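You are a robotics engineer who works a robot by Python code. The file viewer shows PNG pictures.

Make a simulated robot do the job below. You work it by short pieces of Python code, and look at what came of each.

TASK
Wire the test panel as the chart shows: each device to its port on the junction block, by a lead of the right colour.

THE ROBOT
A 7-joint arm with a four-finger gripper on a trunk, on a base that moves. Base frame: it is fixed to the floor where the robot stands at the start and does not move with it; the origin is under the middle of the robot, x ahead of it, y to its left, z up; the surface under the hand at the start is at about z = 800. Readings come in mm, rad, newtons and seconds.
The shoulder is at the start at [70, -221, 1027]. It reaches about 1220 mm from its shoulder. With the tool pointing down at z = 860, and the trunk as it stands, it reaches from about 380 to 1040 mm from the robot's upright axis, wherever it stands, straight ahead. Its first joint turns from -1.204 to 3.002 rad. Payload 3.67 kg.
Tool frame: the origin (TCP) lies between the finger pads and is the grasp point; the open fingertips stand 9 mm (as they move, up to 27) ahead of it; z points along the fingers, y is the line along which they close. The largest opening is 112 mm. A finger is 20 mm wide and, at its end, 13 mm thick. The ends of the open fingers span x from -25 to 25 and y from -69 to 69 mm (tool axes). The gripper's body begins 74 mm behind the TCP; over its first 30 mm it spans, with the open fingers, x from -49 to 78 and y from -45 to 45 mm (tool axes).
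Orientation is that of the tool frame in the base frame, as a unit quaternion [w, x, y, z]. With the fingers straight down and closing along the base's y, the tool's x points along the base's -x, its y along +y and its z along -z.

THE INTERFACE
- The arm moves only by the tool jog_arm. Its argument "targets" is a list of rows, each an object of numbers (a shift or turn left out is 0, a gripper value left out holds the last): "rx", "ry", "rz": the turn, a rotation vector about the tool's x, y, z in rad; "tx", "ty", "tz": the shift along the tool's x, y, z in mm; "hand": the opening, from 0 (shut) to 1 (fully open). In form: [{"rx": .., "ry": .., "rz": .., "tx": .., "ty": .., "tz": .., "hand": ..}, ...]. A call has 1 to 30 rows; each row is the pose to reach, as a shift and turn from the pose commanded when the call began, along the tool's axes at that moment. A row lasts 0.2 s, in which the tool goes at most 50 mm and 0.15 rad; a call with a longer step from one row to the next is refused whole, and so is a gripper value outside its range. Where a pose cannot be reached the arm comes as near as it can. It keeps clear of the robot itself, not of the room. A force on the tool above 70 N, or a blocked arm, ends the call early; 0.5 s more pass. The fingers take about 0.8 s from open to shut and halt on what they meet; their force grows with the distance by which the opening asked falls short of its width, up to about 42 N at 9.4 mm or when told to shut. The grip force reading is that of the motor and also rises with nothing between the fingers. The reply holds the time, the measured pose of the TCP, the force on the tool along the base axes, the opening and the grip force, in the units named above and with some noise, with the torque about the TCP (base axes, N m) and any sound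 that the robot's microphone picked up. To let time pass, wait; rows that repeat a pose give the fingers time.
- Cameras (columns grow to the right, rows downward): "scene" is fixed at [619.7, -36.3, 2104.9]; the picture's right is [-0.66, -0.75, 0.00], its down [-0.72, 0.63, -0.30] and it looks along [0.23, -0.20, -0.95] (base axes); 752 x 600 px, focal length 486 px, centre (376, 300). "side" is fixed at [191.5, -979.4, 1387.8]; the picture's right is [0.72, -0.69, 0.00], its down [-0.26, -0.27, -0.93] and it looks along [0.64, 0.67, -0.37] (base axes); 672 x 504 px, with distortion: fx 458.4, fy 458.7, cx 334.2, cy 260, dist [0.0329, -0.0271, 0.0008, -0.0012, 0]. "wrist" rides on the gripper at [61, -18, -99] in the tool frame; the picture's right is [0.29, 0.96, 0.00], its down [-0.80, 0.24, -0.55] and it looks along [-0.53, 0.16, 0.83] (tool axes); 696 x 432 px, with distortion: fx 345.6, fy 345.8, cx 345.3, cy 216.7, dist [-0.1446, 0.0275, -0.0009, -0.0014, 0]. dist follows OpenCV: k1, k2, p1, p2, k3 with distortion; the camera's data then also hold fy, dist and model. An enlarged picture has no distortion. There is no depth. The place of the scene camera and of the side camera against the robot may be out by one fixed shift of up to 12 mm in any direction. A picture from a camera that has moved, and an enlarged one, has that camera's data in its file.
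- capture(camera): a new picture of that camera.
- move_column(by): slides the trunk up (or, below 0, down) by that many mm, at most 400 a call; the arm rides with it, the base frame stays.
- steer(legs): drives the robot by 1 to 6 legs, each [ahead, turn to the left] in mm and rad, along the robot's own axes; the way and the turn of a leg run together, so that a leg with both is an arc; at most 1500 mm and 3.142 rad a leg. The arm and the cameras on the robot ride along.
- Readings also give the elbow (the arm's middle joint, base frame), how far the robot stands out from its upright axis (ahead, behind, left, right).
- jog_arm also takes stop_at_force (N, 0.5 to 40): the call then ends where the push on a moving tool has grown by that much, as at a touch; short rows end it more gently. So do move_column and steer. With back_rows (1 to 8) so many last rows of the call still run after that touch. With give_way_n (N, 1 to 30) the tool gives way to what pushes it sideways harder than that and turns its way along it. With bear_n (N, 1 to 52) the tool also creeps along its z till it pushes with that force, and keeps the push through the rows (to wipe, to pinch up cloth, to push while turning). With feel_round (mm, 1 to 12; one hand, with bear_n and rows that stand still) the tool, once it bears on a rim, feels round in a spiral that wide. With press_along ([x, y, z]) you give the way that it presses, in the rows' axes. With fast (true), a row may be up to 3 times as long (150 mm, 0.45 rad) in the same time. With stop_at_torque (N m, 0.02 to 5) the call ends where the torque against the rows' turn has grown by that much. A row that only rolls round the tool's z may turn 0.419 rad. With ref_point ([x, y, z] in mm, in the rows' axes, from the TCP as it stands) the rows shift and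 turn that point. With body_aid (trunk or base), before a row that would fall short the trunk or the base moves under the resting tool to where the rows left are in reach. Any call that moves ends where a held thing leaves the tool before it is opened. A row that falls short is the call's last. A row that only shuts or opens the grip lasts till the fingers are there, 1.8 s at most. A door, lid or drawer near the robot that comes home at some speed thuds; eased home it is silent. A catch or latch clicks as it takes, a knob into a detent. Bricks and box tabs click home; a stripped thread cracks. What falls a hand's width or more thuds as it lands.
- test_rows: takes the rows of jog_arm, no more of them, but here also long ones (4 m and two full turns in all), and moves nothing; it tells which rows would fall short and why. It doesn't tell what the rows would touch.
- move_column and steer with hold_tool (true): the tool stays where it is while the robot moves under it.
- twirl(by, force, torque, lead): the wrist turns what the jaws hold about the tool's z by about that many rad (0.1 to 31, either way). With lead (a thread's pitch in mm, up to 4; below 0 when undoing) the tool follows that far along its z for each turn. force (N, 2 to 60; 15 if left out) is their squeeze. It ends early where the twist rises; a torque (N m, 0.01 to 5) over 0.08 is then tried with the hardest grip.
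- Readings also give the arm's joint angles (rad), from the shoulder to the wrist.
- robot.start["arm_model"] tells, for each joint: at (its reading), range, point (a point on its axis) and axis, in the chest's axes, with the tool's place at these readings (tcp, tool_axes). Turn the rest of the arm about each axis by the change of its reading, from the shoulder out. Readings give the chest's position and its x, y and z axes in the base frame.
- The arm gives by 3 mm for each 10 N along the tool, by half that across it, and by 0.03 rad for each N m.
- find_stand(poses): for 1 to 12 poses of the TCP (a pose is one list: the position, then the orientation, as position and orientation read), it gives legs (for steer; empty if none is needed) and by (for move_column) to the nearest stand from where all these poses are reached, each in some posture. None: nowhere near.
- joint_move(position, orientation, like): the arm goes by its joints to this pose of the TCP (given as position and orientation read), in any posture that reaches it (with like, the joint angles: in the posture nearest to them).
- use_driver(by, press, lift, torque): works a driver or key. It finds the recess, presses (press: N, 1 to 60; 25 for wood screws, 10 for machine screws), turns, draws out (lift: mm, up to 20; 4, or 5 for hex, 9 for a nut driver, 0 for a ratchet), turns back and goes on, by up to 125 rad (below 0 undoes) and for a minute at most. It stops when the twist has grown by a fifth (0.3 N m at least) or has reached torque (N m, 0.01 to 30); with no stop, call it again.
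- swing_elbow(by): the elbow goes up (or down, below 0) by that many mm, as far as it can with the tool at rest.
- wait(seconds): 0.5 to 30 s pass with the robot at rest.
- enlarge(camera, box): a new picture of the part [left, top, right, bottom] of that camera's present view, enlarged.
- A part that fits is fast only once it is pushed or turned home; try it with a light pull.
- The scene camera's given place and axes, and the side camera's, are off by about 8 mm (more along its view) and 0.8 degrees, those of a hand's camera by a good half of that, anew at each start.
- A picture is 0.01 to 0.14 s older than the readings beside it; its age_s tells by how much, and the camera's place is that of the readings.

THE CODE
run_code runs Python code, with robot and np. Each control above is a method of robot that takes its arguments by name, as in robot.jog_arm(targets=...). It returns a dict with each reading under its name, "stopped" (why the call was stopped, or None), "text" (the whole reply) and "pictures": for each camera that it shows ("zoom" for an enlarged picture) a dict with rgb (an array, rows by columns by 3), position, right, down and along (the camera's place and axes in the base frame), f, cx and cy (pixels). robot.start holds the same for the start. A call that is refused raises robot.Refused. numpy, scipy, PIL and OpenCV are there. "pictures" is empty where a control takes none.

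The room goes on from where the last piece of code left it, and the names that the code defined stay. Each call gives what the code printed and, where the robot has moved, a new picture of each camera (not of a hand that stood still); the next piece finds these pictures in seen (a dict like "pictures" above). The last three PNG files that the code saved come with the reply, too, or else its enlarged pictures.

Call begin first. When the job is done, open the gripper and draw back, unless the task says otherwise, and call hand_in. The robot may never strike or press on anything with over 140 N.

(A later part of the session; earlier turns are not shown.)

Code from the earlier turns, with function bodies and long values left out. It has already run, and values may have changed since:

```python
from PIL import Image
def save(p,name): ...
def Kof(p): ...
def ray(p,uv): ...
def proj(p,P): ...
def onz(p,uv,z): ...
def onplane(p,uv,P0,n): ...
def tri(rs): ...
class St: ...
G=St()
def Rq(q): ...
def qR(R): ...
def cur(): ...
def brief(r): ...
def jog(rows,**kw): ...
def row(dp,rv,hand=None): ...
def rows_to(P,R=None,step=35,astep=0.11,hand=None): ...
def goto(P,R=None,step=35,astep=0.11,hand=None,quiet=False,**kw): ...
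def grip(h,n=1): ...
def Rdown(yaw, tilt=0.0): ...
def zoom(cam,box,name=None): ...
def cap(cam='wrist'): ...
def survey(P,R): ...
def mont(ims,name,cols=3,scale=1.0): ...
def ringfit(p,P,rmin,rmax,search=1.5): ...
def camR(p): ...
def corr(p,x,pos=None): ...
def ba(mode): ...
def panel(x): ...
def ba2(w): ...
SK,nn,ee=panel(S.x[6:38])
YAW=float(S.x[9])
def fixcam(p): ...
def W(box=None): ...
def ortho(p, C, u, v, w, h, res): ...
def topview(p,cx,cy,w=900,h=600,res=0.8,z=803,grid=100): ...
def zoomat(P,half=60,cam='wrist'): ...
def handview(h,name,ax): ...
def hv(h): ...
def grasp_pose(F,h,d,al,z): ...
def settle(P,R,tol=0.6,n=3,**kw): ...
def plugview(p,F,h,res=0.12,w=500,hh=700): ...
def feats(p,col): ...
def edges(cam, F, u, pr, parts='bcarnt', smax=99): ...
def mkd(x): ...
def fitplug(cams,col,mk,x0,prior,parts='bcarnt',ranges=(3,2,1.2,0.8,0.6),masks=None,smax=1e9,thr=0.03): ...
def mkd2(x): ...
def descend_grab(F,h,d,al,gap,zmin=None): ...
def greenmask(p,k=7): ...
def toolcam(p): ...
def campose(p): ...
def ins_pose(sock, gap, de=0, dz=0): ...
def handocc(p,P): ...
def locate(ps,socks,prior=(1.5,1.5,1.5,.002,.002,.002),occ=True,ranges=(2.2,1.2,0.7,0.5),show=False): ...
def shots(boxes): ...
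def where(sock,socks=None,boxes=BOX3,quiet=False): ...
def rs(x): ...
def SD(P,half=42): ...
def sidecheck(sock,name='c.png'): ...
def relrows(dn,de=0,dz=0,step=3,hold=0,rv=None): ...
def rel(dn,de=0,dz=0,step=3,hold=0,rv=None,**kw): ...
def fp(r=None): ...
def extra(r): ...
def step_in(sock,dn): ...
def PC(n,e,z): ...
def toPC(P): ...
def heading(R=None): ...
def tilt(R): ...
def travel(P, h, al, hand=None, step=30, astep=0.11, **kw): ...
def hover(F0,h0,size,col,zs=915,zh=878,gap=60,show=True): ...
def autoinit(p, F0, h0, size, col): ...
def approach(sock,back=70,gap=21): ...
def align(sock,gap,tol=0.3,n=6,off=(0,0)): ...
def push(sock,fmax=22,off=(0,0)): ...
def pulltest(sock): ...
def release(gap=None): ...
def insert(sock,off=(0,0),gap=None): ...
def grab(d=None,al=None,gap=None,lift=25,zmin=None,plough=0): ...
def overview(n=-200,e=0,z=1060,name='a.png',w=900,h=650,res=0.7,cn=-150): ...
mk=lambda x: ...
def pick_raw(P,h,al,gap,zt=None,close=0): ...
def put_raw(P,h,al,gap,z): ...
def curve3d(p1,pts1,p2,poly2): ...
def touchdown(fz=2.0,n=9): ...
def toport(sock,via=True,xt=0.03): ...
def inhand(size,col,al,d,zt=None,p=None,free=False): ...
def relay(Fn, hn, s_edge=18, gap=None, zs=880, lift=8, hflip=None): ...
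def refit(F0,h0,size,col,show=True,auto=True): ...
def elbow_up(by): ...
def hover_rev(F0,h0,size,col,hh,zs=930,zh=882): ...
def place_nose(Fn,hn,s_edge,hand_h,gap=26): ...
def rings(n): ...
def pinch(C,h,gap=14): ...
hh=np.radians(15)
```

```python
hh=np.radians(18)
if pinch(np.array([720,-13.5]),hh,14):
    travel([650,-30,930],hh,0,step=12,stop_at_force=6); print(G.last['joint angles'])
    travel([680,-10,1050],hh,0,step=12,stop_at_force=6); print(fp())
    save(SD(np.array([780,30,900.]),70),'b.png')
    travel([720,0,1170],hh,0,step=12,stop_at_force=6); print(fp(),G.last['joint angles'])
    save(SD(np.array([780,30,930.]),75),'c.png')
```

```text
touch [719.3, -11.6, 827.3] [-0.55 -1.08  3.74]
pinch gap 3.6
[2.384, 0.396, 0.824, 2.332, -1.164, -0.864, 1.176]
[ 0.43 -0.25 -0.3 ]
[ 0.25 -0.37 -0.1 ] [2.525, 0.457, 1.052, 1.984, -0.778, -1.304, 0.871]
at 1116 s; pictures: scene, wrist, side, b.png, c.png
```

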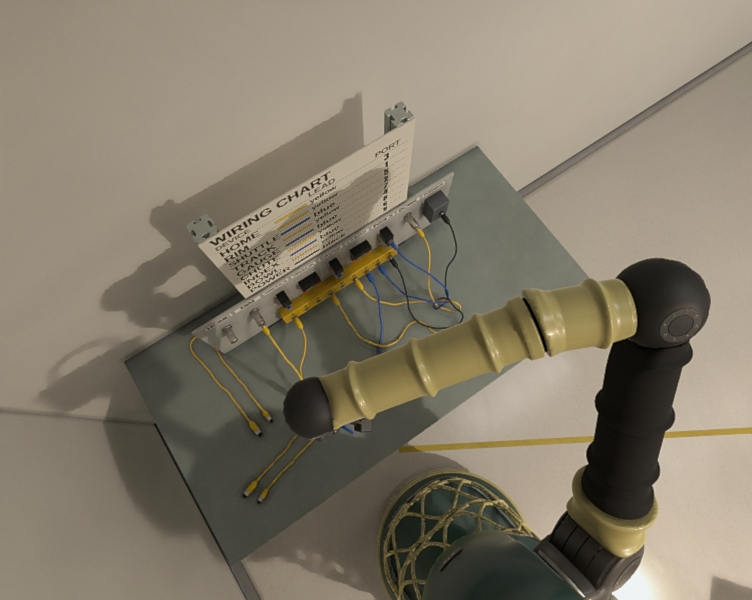

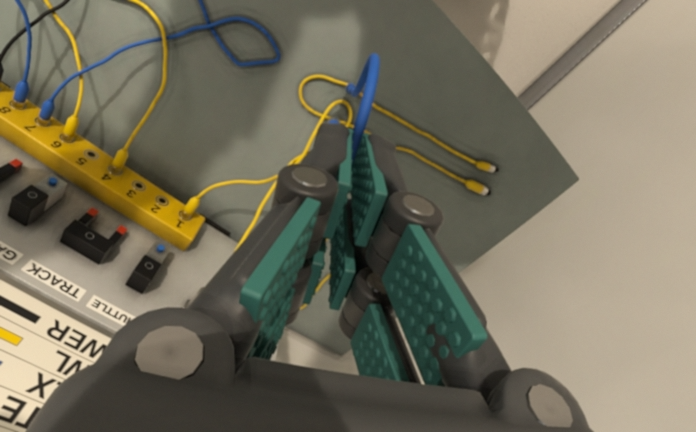

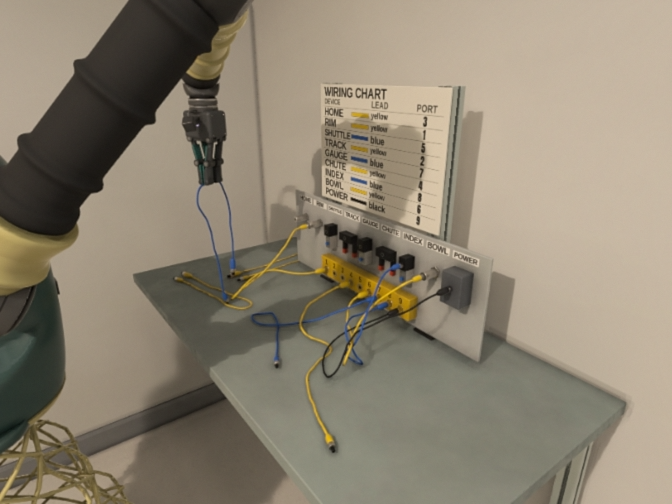

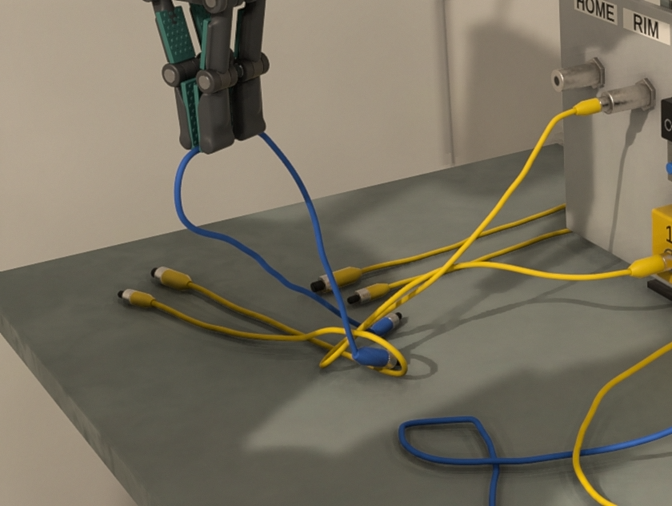

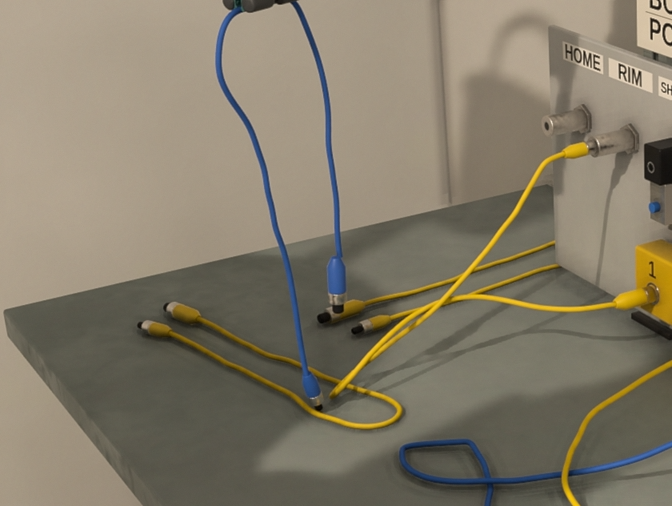

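```python
travel([700,-20,1215],hh,0,step=10)
travel([645,-235,1205],-0.12,0,step=10,astep=0.05); G.last=robot.wait(seconds=3)
travel([645,-235,1170],-0.12,0,step=6); print(G.last['joint angles'])
travel([653,-135,1085],-0.12,0,step=8)
travel([665,0,960],-0.12,0,step=8)
travel([678,135,838],-0.12,0,step=8); print(G.last['joint angles'])
grip(24/112); travel([678,135,960],-0.12,0)
p=overview(-340,150,1050,res=0.6,cn=-270)
```

```text
[2.684, 0.99, 0.96, 2.243, -0.911, -1.543, 1.176]
[2.122, 0.082, 0.944, 2.068, -1.25, -0.855, 1.803]
at 1149 s; pictures: scene, wrist, side, a.png
```

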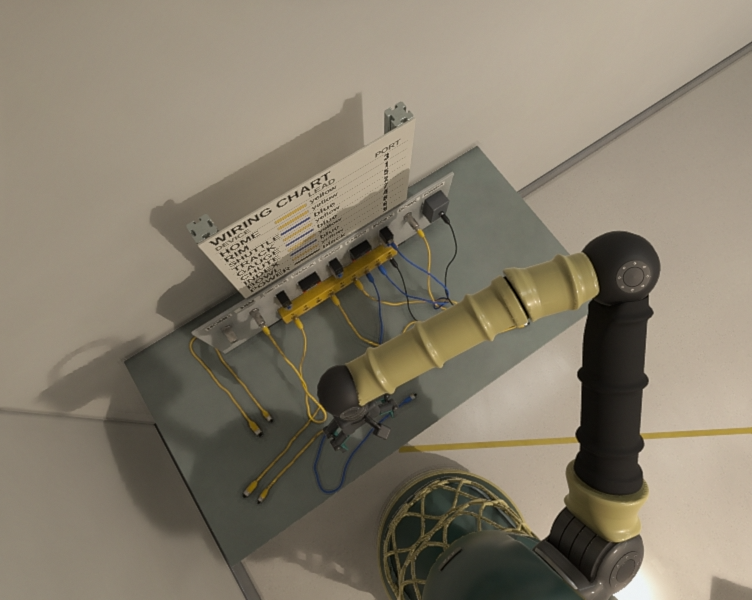

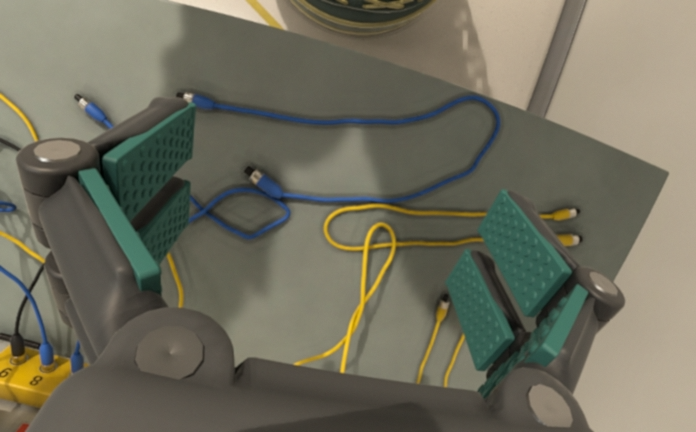

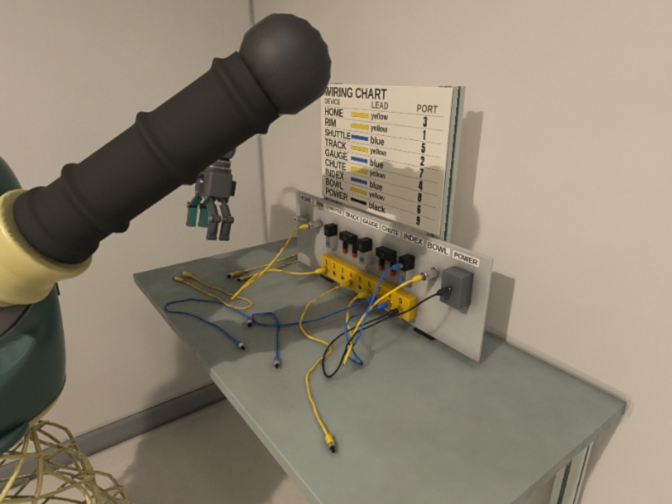

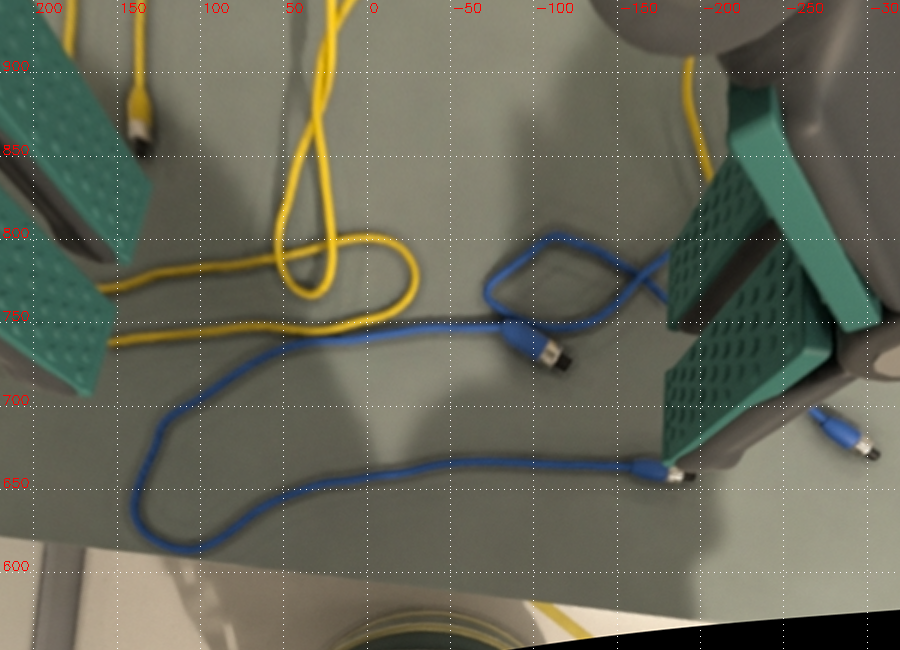

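```python
r=robot.move_column(by=-90,hold_tool=True); G.last=r; print(r['joint angles'],extra(r))
travel([725,-120,980],0.5,0,hand=55/112)
hover_rev(np.array([729,-115]),np.radians(-121),'L','b',np.radians(59))
```

```text
[2.358, 0.606, 1.173, 2.051, -0.717, -1.442, 1.339] []
plug [ 726.22 -113.    807.25] heading -2.121 (42, 50, 0.104) J [2.103, 0.78, 1.148, 2.213, -1.283, -1.332, 0.288]
at 1157 s; pictures: scene, wrist, side, c.png
```

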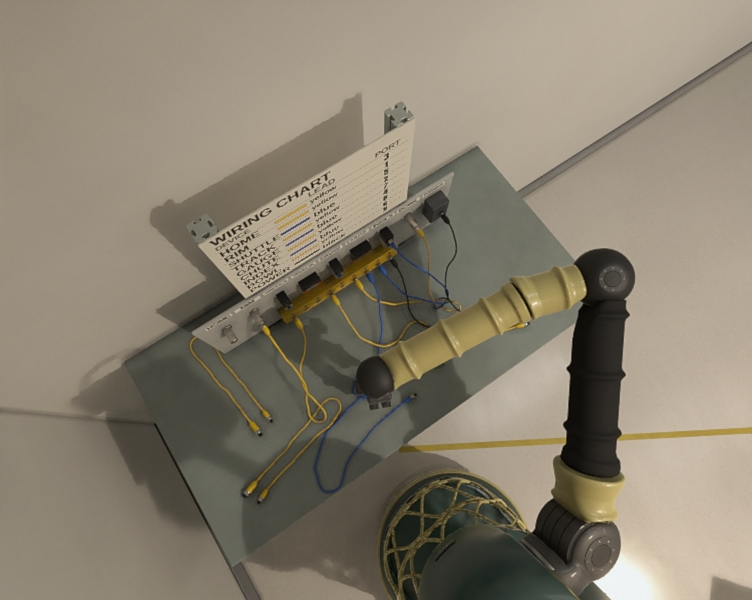

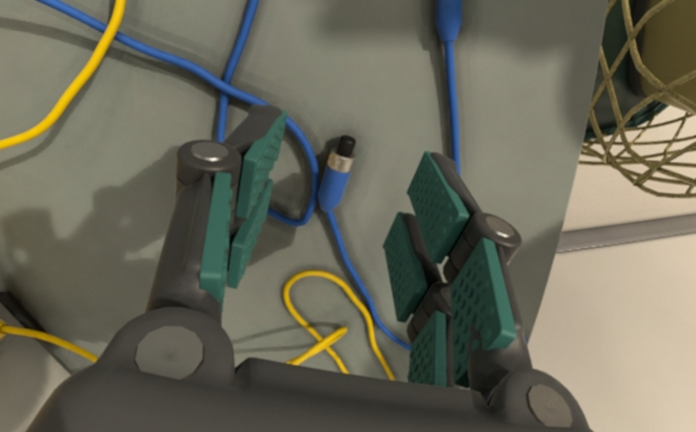

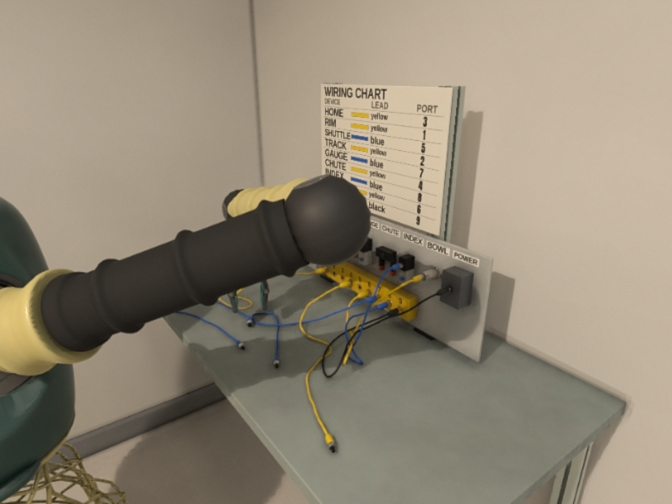

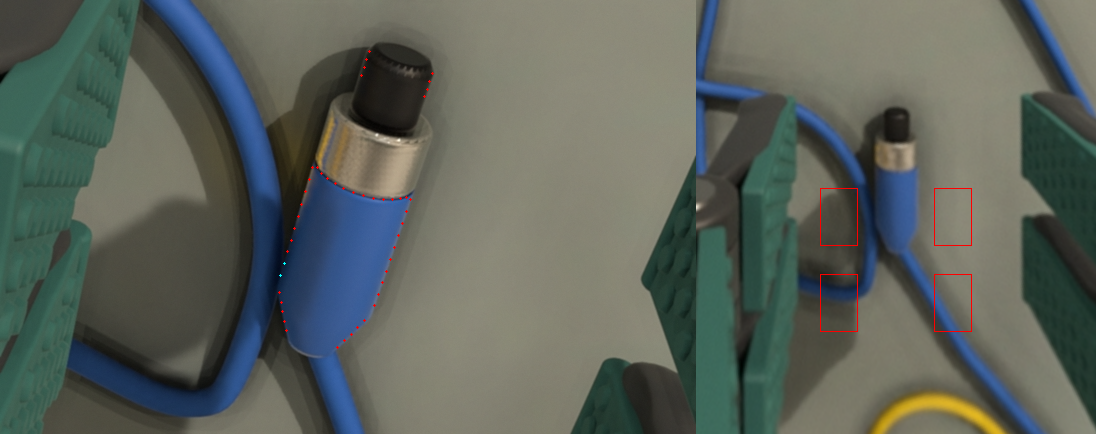

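```python
F,h,size,col=G.plug; hh=h+np.pi; P,_=grasp_pose(F,hh,-7.5,0,0)
pick_raw(P,hh,0,20,zt=830.2)
if 12.5<G.last['finger_gap']<15.5:
    travel(cur()[0]+[0,0,30],hh,0,step=8); save(W([200,100,480,330]),'b.png')
    hn=np.radians(-45)
    travel([820,-130,875],hh+0.7,0,step=12,stop_at_force=6)
    P2=np.array([885,-115,0])+hv(hn)*(25-7.5); put_raw(P2,hn+np.pi,0,26,831.6)
    travel(np.r_[P2[:2]-nn[:2]*20,915],hn+np.pi,0)
    hover(np.array([885,-115]),hn,'L','b')
```

```text
pick [1.43 0.52 0.5 ] [ 0.03 -0.07  0.66] gap 14.0 41.8
[-0.08  0.28  0.54]
plug [ 886.37 -115.39  807.25] heading -0.803 (61, 62, 0.104) J [2.222, 0.508, 0.908, 1.925, -1.199, -1.162, 1.943]
at 1187 s; pictures: scene, wrist, side, b.png, c.png
```

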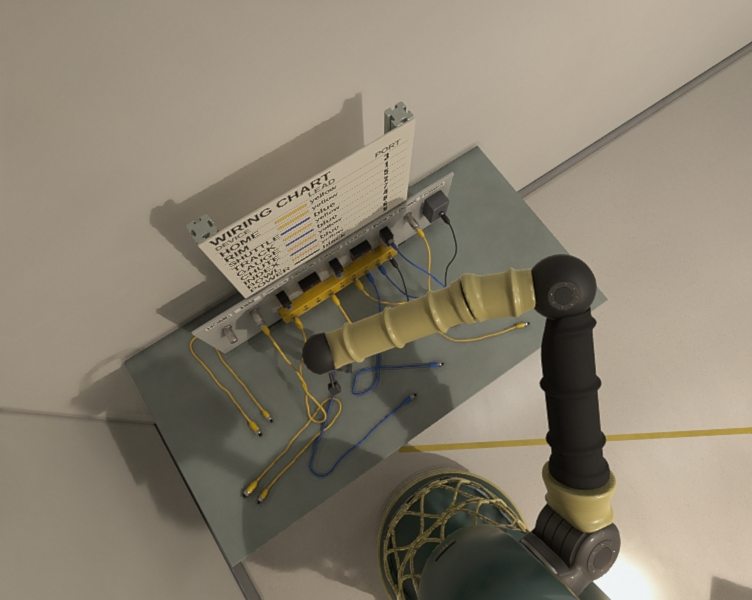

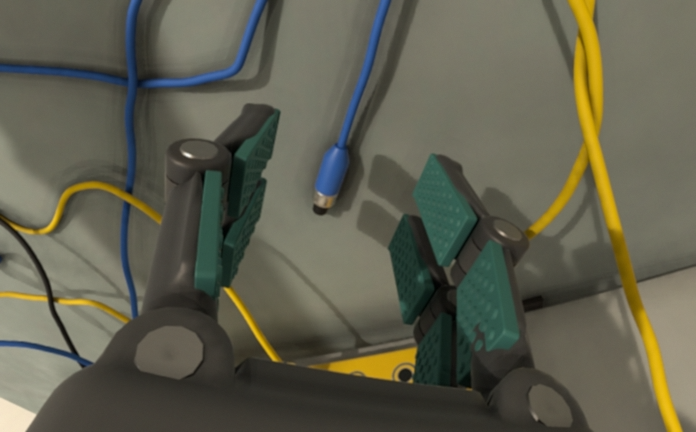

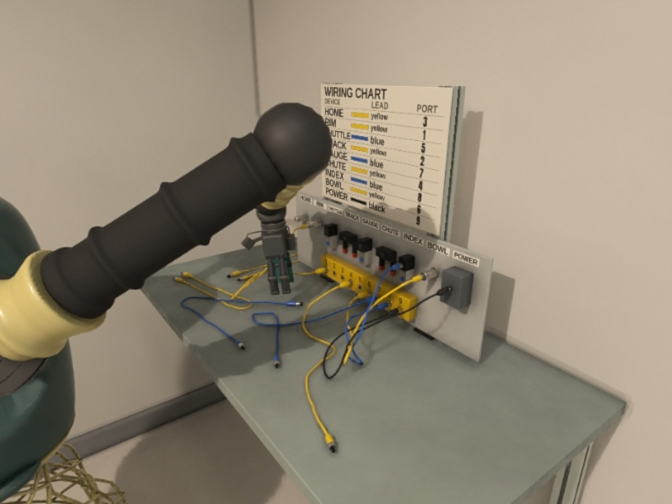

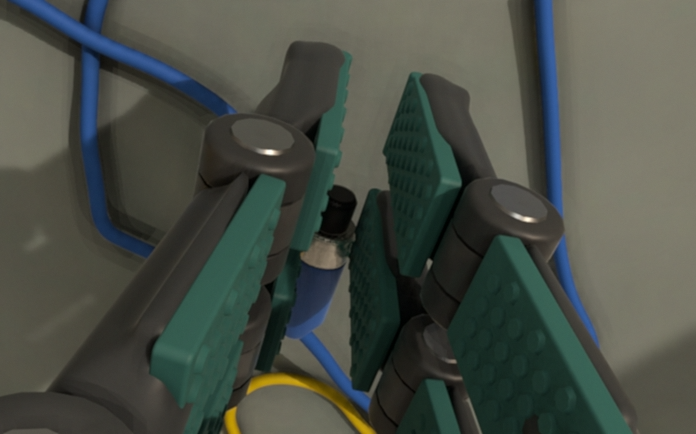

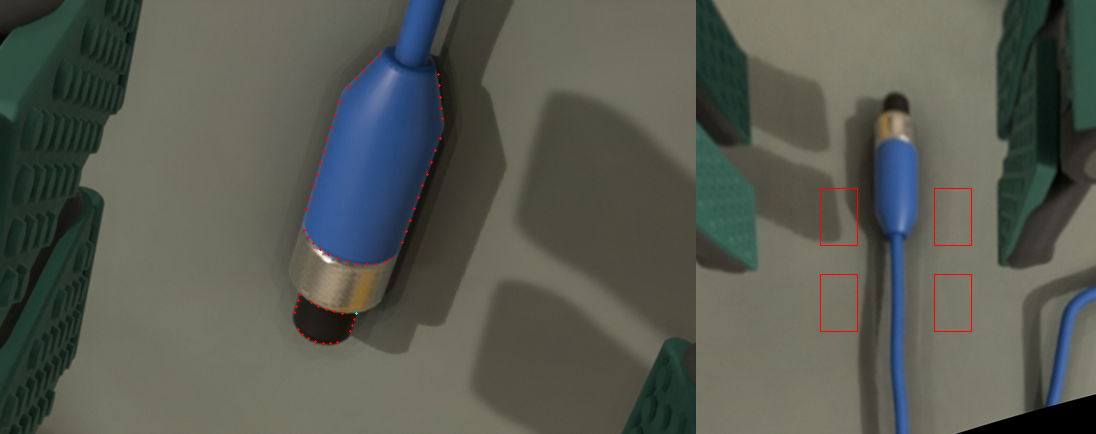

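```python
if grab():
    travel(np.r_[cur()[0][:2],915],G.h,G.al,step=12,stop_at_force=8)
    e=toport('5',xt=0.015)
    if abs(e[1])<3 and abs(e[2])<3 and G.q[0]>=18 and G.d>17.5:
        if insert('5',off=(0.2,0),gap=22):
            travel(PC(-150,20,1000),YAW,0.05,step=15,stop_at_force=8)
```

```text
touch [ 0.01 -0.77 -0.54] [0.19 0.58 1.59]
gap 14.0 42.0 []
inhand d 18.9 y 0.11 (24, 62, 0.138) F [-43.8    0.11  25.68]
ring n, tip e, tip z: [-21.74  -1.43   0.4 ] dir [0.011, 0.013] corr [ 0.27 -1.5  -0.09] {'7': 20, '8': 16, '9': 15, '5': 16, '1': 25}
box clearance to block face 6.8
aligned [-11.13  -0.04   0.3 ]
F [-0.7 -0.8  0.2] e [-8.3  0.3 -0.4] 
F [-2.8 -1.   0.8] e [-6.9  0.1 -0.1] 
F [-6.8 -1.4 -1. ] e [-5.2  0.1 -0.1] 
F [-10.3  -0.6   0.4] e [-4.3  0.   0.2] 
F [-8.6 -2.1  0.9] e [-0.2  0.3 -0.4] ['heard: snap']
F [-8.6 -2.1  0.9] e [-0.2  0.3 -0.4] ['heard: snap']
pull [6.72 0.61 0.54] moved -0.04 ring -0.26 []
at 1231 s; pictures: scene, wrist, side, a.png, b.png, c.png
```

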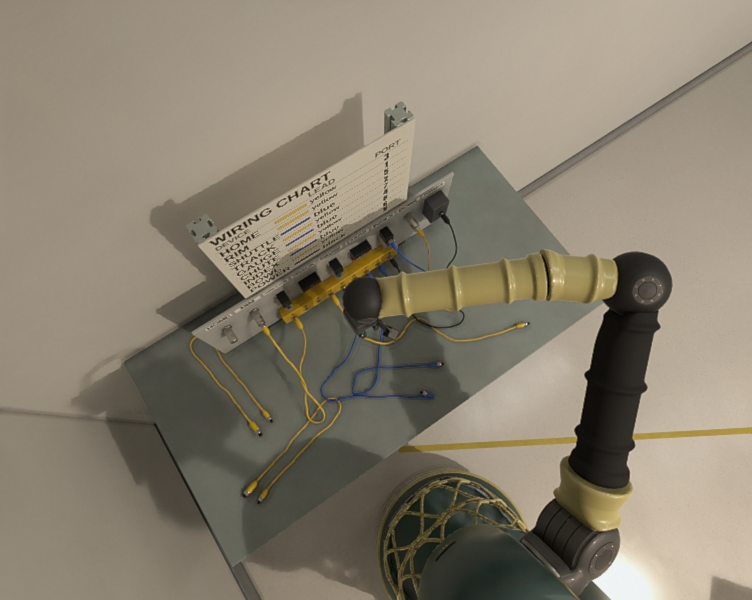

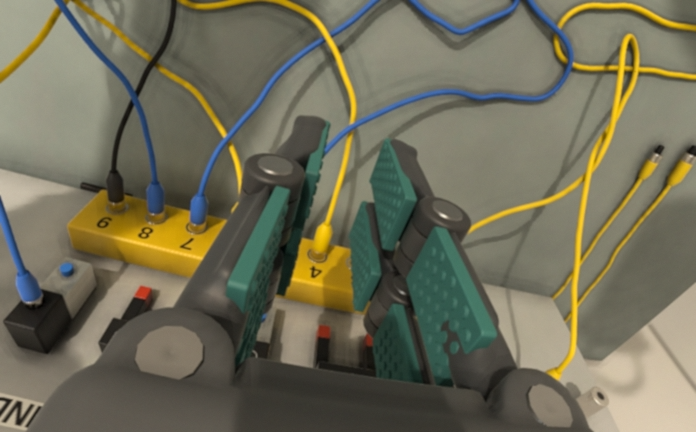

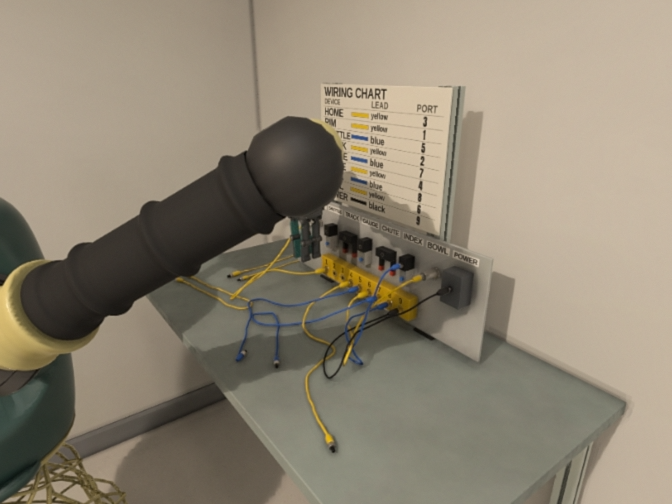

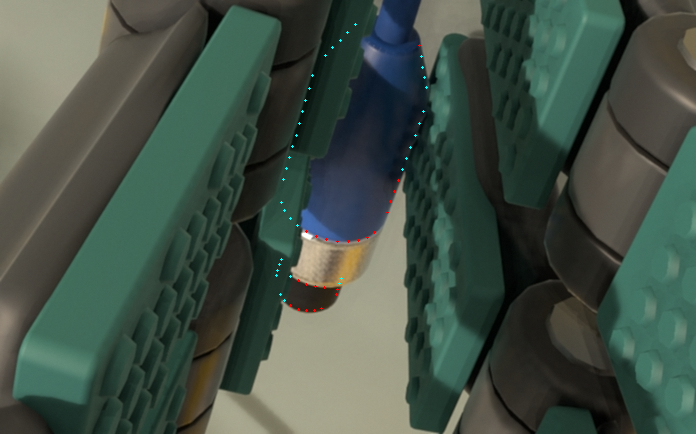

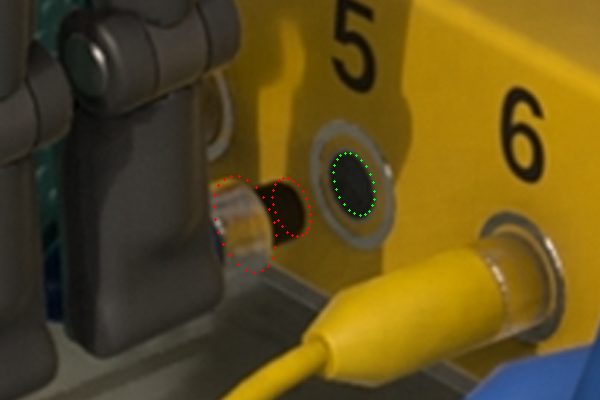

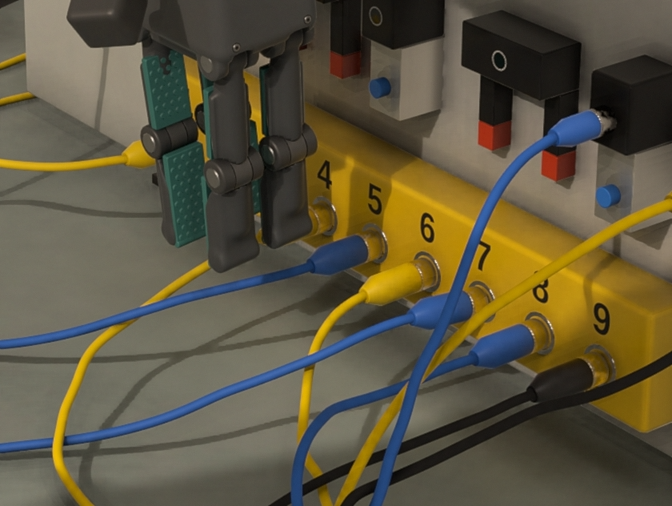

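```python
travel([770,-50,1030],0.5,0.05,hand=60/112); travel([760,230,980],1.7,0.09)
hover(np.array([750,293]),np.radians(100),'L','y',zs=930); print(G.last['elbow'])
```

```text
plug [752.26 290.27 807.25] heading 1.735 (48, 62, 0.098) J [1.936, 0.105, 1.339, 1.74, -1.218, -1.246, -0.195]
[720.2, -241.2, 1199.4]
at 1238 s; pictures: scene, wrist, side, c.png
```

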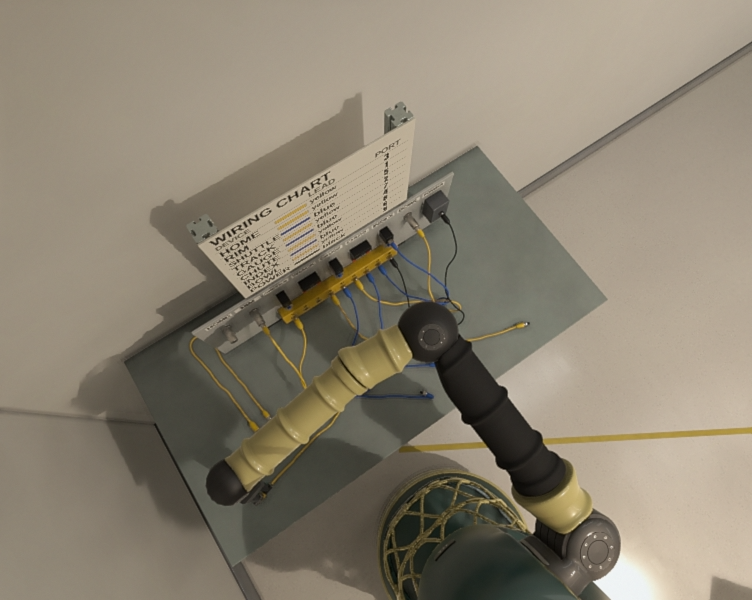

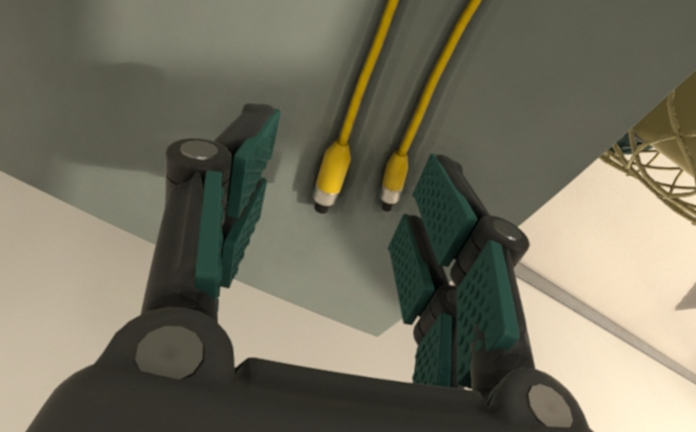

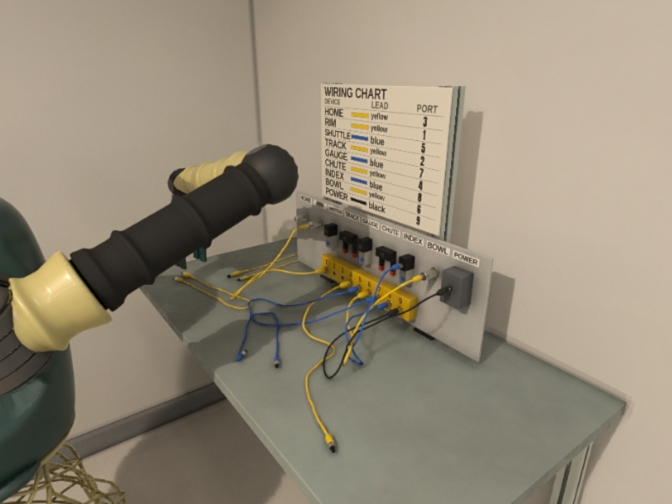

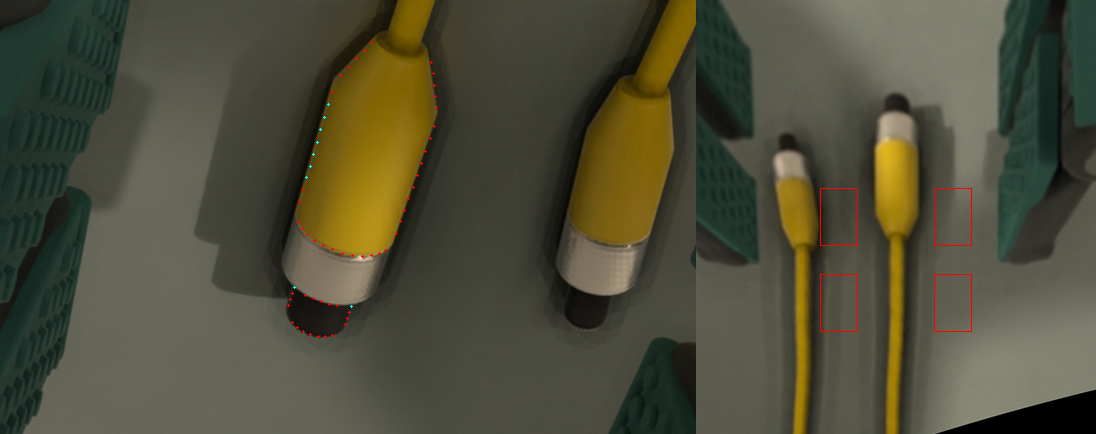

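```python
if grab(gap=22):
    travel([745,290,960],1.6,G.al,step=15,stop_at_force=6)
    travel([730,270,1170],1.0,G.al,step=15,stop_at_force=6); print(G.last['joint angles'])
    save(SD(np.array([760,100,900.]),70),'c.png')
    travel([680,80,1120],0.0,G.al,step=15,stop_at_force=6)
    travel([690,-60,1000],-0.6,G.al,step=15,stop_at_force=6)
    travel([790,-110,940],-0.4,G.al,step=15,stop_at_force=6)
    e=toport('2',xt=0.01)
```

```text
touch [-0.06 -0.15 -0.04] [-0.21  0.5   2.18]
gap 13.9 37.2 []
inhand d 21.1 y 0.58 (29, 62, 0.155) F [-46.05   0.58  25.88]
[2.295, 0.063, 1.48, 1.524, -0.885, -1.491, 0.435]
ring n, tip e, tip z: [-24.62  -1.24  -1.49] dir [0.019, 0.01] corr [0.31 0.31 1.  ] {'4': 15, '5': 13, '6': 15, '2': 27}
box clearance to block face 8.5
at 1291 s; pictures: scene, wrist, side, a.png, c.png, b.png
```

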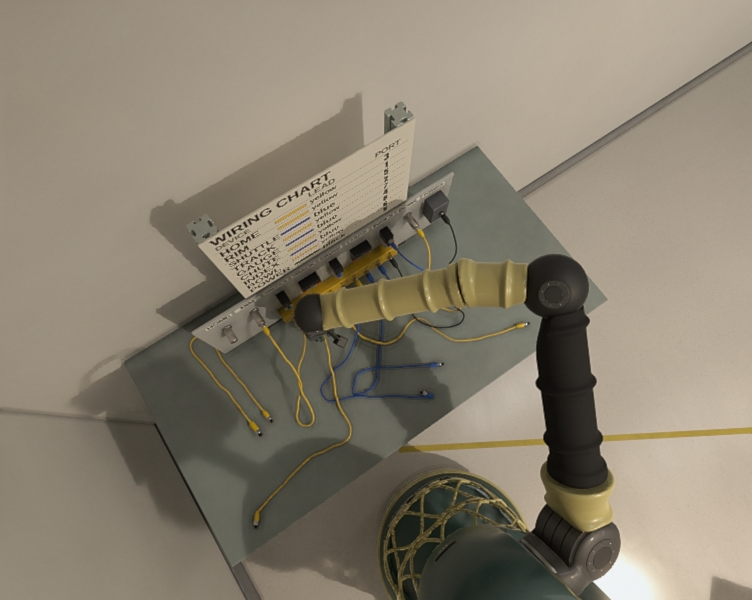

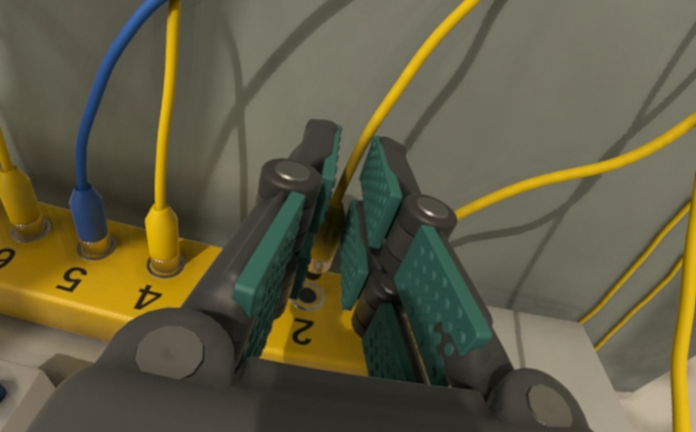

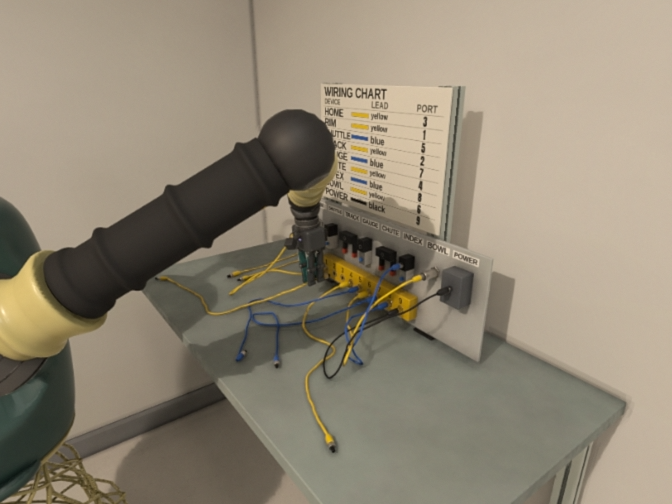

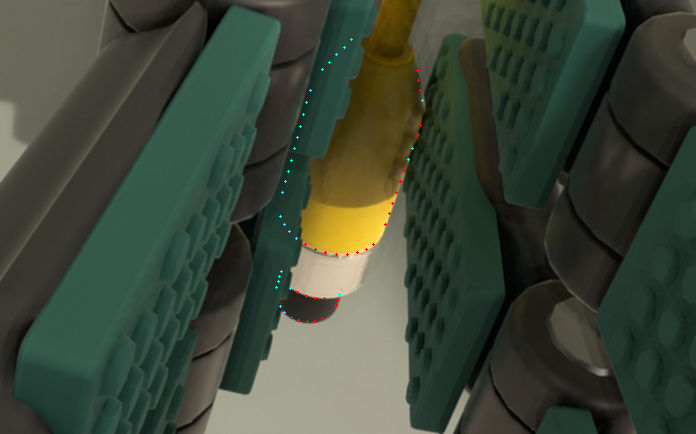

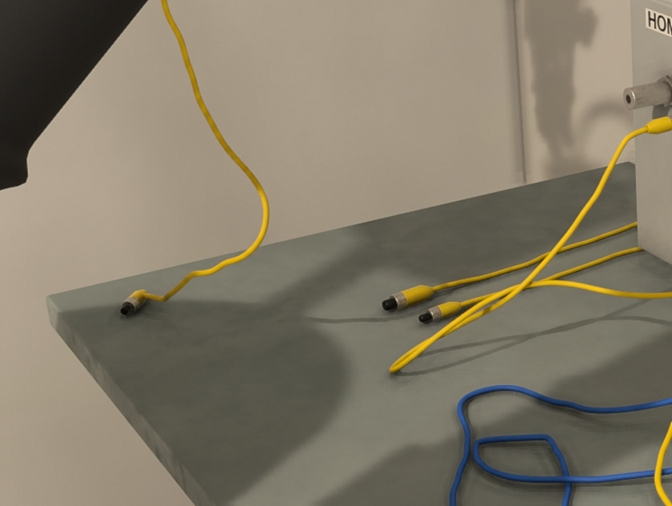

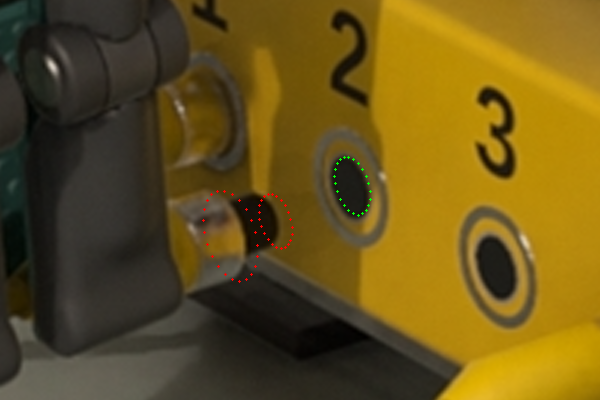

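```python
if insert('2',off=(0,-0.4),gap=22):
    travel(PC(-150,100,1060),YAW,0.05,step=15,stop_at_force=8)
    travel([830,60,1070],1.2,0.05,hand=60/112); travel([860,175,980],2.7,0.09); print(G.last['joint angles'],G.last['elbow'])
    hover(np.array([849,177]),np.radians(180),'L','y',zs=950); print(G.last['elbow'])
```

```text
aligned [-11.08   0.23   0.29]
F [-0.1  0.1  0.1] e [-9.3  0.1  0.2] 
F [-2.  -0.5  0.7] e [-6.9  0.2 -0.1] 
F [-5.2 -0.5  2. ] e [-5.4  0.1 -0. ] 
F [-8.5 -1.2  0.5] e [-4.2  0.3  0.3] 
F [-9.1  1.7 -0.8] e [-1.5  0.8  1.2] 
F [-9.   1.6 -0. ] e [0.2 0.6 1. ] ['heard: snap']
pull [ 6.14  0.36 -1.14] moved -0.22 ring -0.02 []
[1.93, 0.194, 1.456, 1.52, -1.129, -1.531, -1.4] [716.1, -284.8, 1201.7]
plug [846.93 175.32 807.25] heading 3.16 (50, 62, 0.138) J [1.792, 0.159, 1.422, 1.447, -1.255, -1.513, -1.887]
[738.2, -266.5, 1129.8]
at 1327 s; pictures: scene, wrist, side, c.png
```

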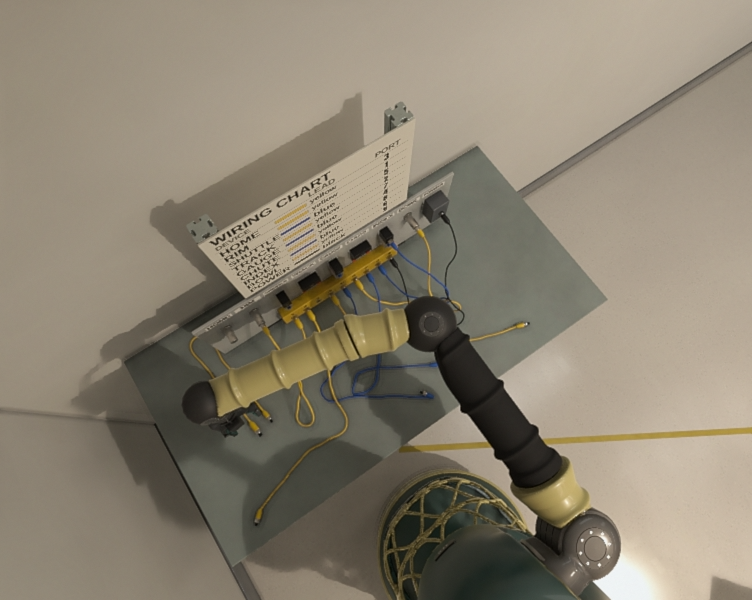

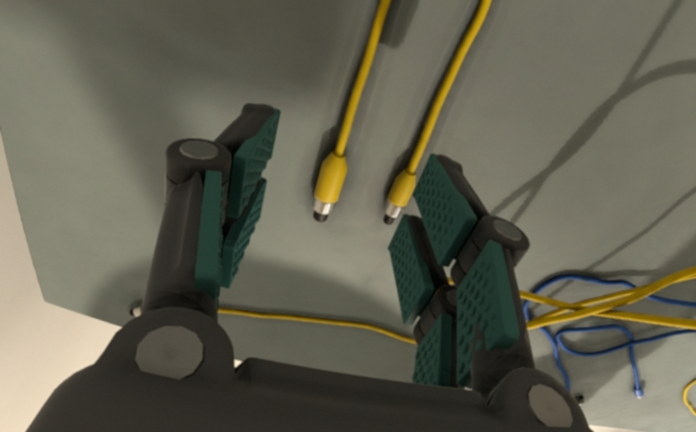

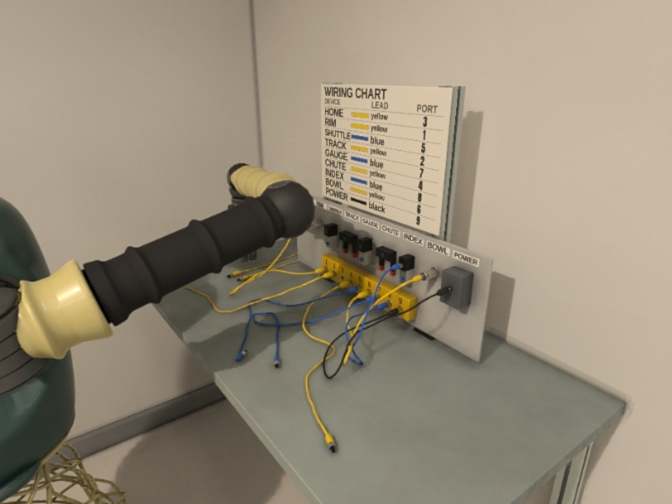

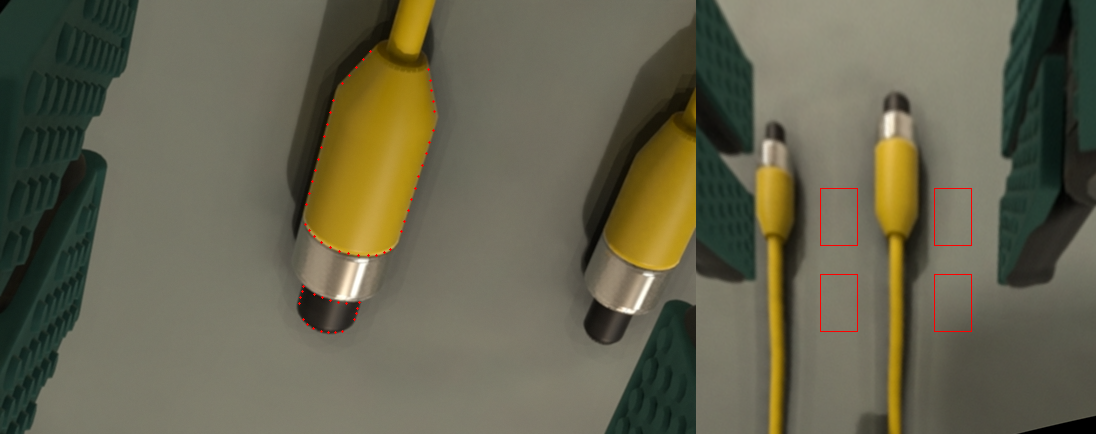

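```python
elbow_up(110); G.last=robot.wait(seconds=0.5); refit(G.plug[0],G.plug[1],'L','y',auto=False,show=False)
if G.q[0]>40 and grab():
    travel([780,215,950],3.0,G.al,step=15,stop_at_force=6)
    travel([720,200,1080],3.3,G.al,step=15,stop_at_force=6); print(G.last['joint angles'])
    save(SD(np.array([900,130,880.]),60),'c.png')
    travel([760,80,1120],1.6,G.al,step=15,stop_at_force=6)
    travel([810,-90,1060],0.0,G.al,step=15,stop_at_force=6)
    travel(PC(-150,76,950),YAW,G.al,step=15,stop_at_force=6)
    e=toport('3',xt=0.005)
```

```text
elbow [701.0, -228.9, 1244.0] [2.039, 0.075, 1.075, 1.445, -0.932, -1.265, -2.018] []
plug [847.52 175.31 807.25] heading 3.161 (48, 62, 0.143) J [2.039, 0.075, 1.077, 1.445, -0.934, -1.265, -2.018]
touch [ 1.43  0.46 -0.04] [-0.67 -0.3   3.58]
gap 13.9 42.2 []
inhand d 20.8 y 0.47 (33, 62, 0.132) F [-45.67   0.47  25.85]
[2.318, 0.138, 1.292, 1.689, -0.75, -1.41, -1.946]
ring n, tip e, tip z: [-22.67  -0.41  -1.26] dir [0.016, 0.008] corr [-1.34  0.6   0.52] {'5': 20, '6': 21, '7': 14, '3': 24}
box clearance to block face 7.6
at 1378 s; pictures: scene, wrist, side, a.png, c.png, b.png
```

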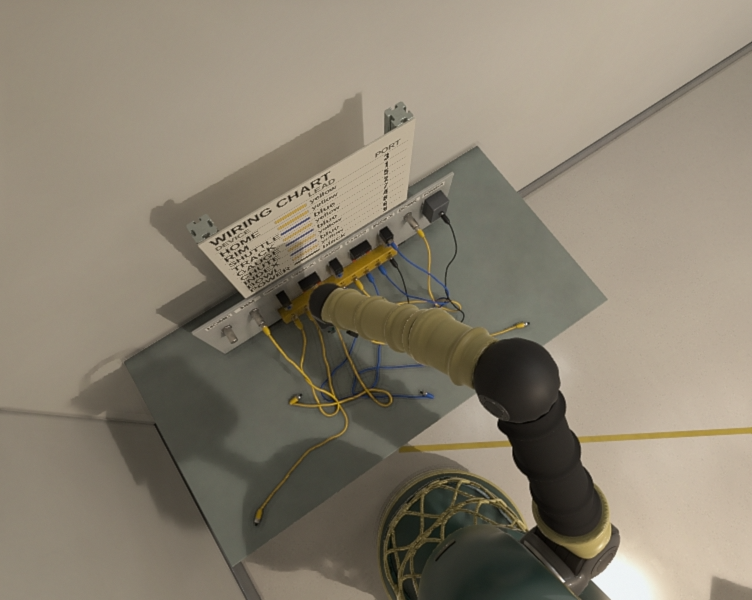

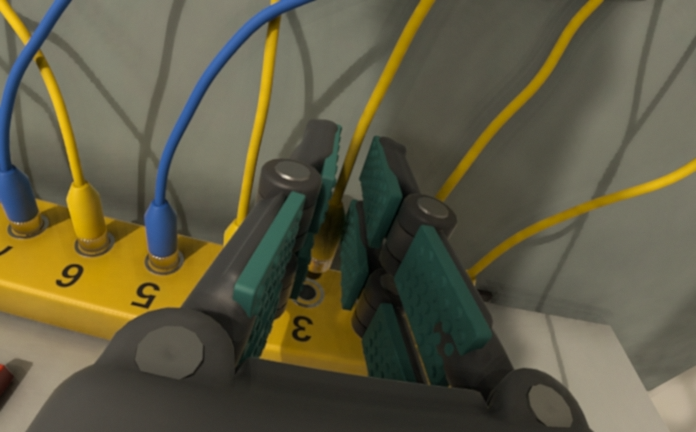

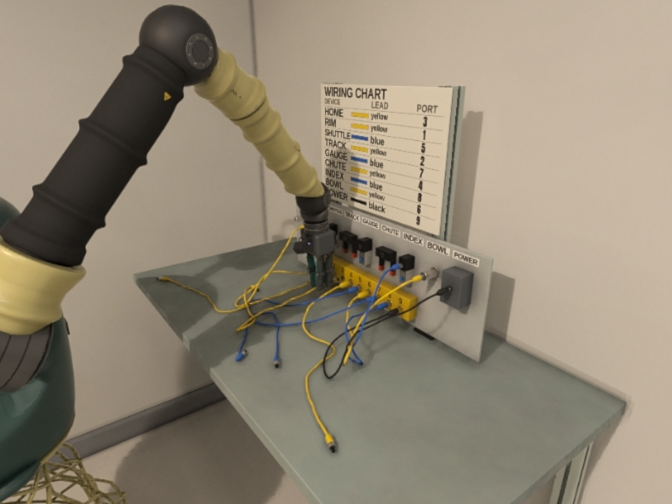

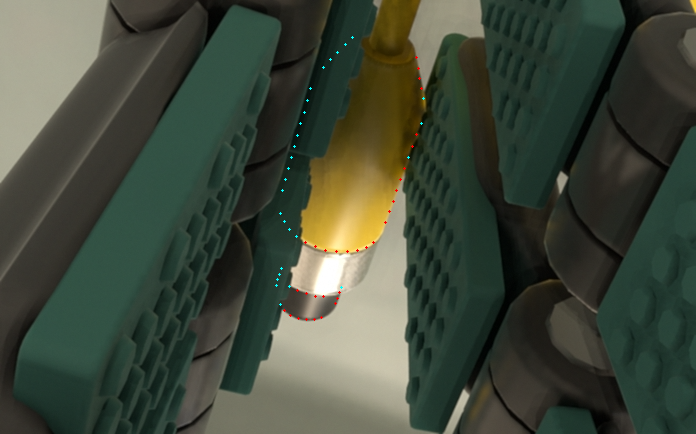

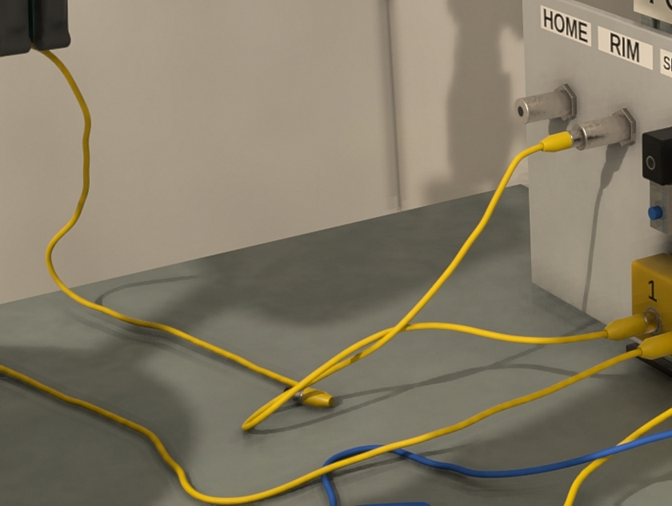

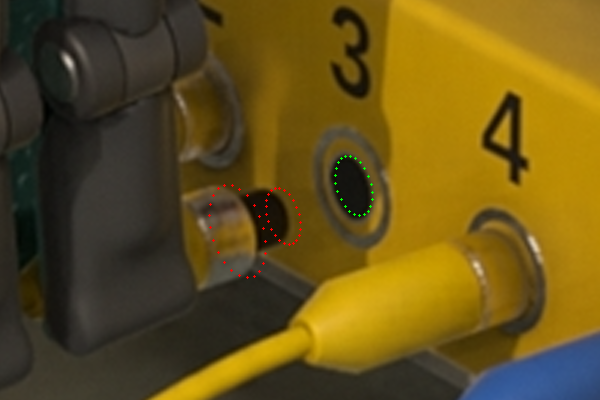

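```python
insert('3',gap=22)
print(G.done)
```

```text
aligned [-10.42   0.23   0.45]
F [-0.2 -0.6  0.1] e [-8.7 -0.2 -0.4] 
F [-3.6 -0.6  0.1] e [-7.   0.1 -0.3] 
F [-5.2 -0.2  0.8] e [-4.9 -0.1 -0.5] 
F [-11.6   0.1   0.8] e [-3.6  0.1 -0.2] 
F [-8.1 -1.4 -0.7] e [-1.   0.2 -0.1] ['heard: snap']
F [-8.1 -1.4 -0.7] e [-1.   0.2 -0.1] ['heard: snap']
pull [3.98 0.54 0.11] moved -0.19 ring -1.22 []
['6', 'BOWL', '1', 'RIM', '9', '8', 'POWER', '7', '4', 'INDEX', '5', '2', '3']
at 1399 s; pictures: scene, wrist, side, c.png
```

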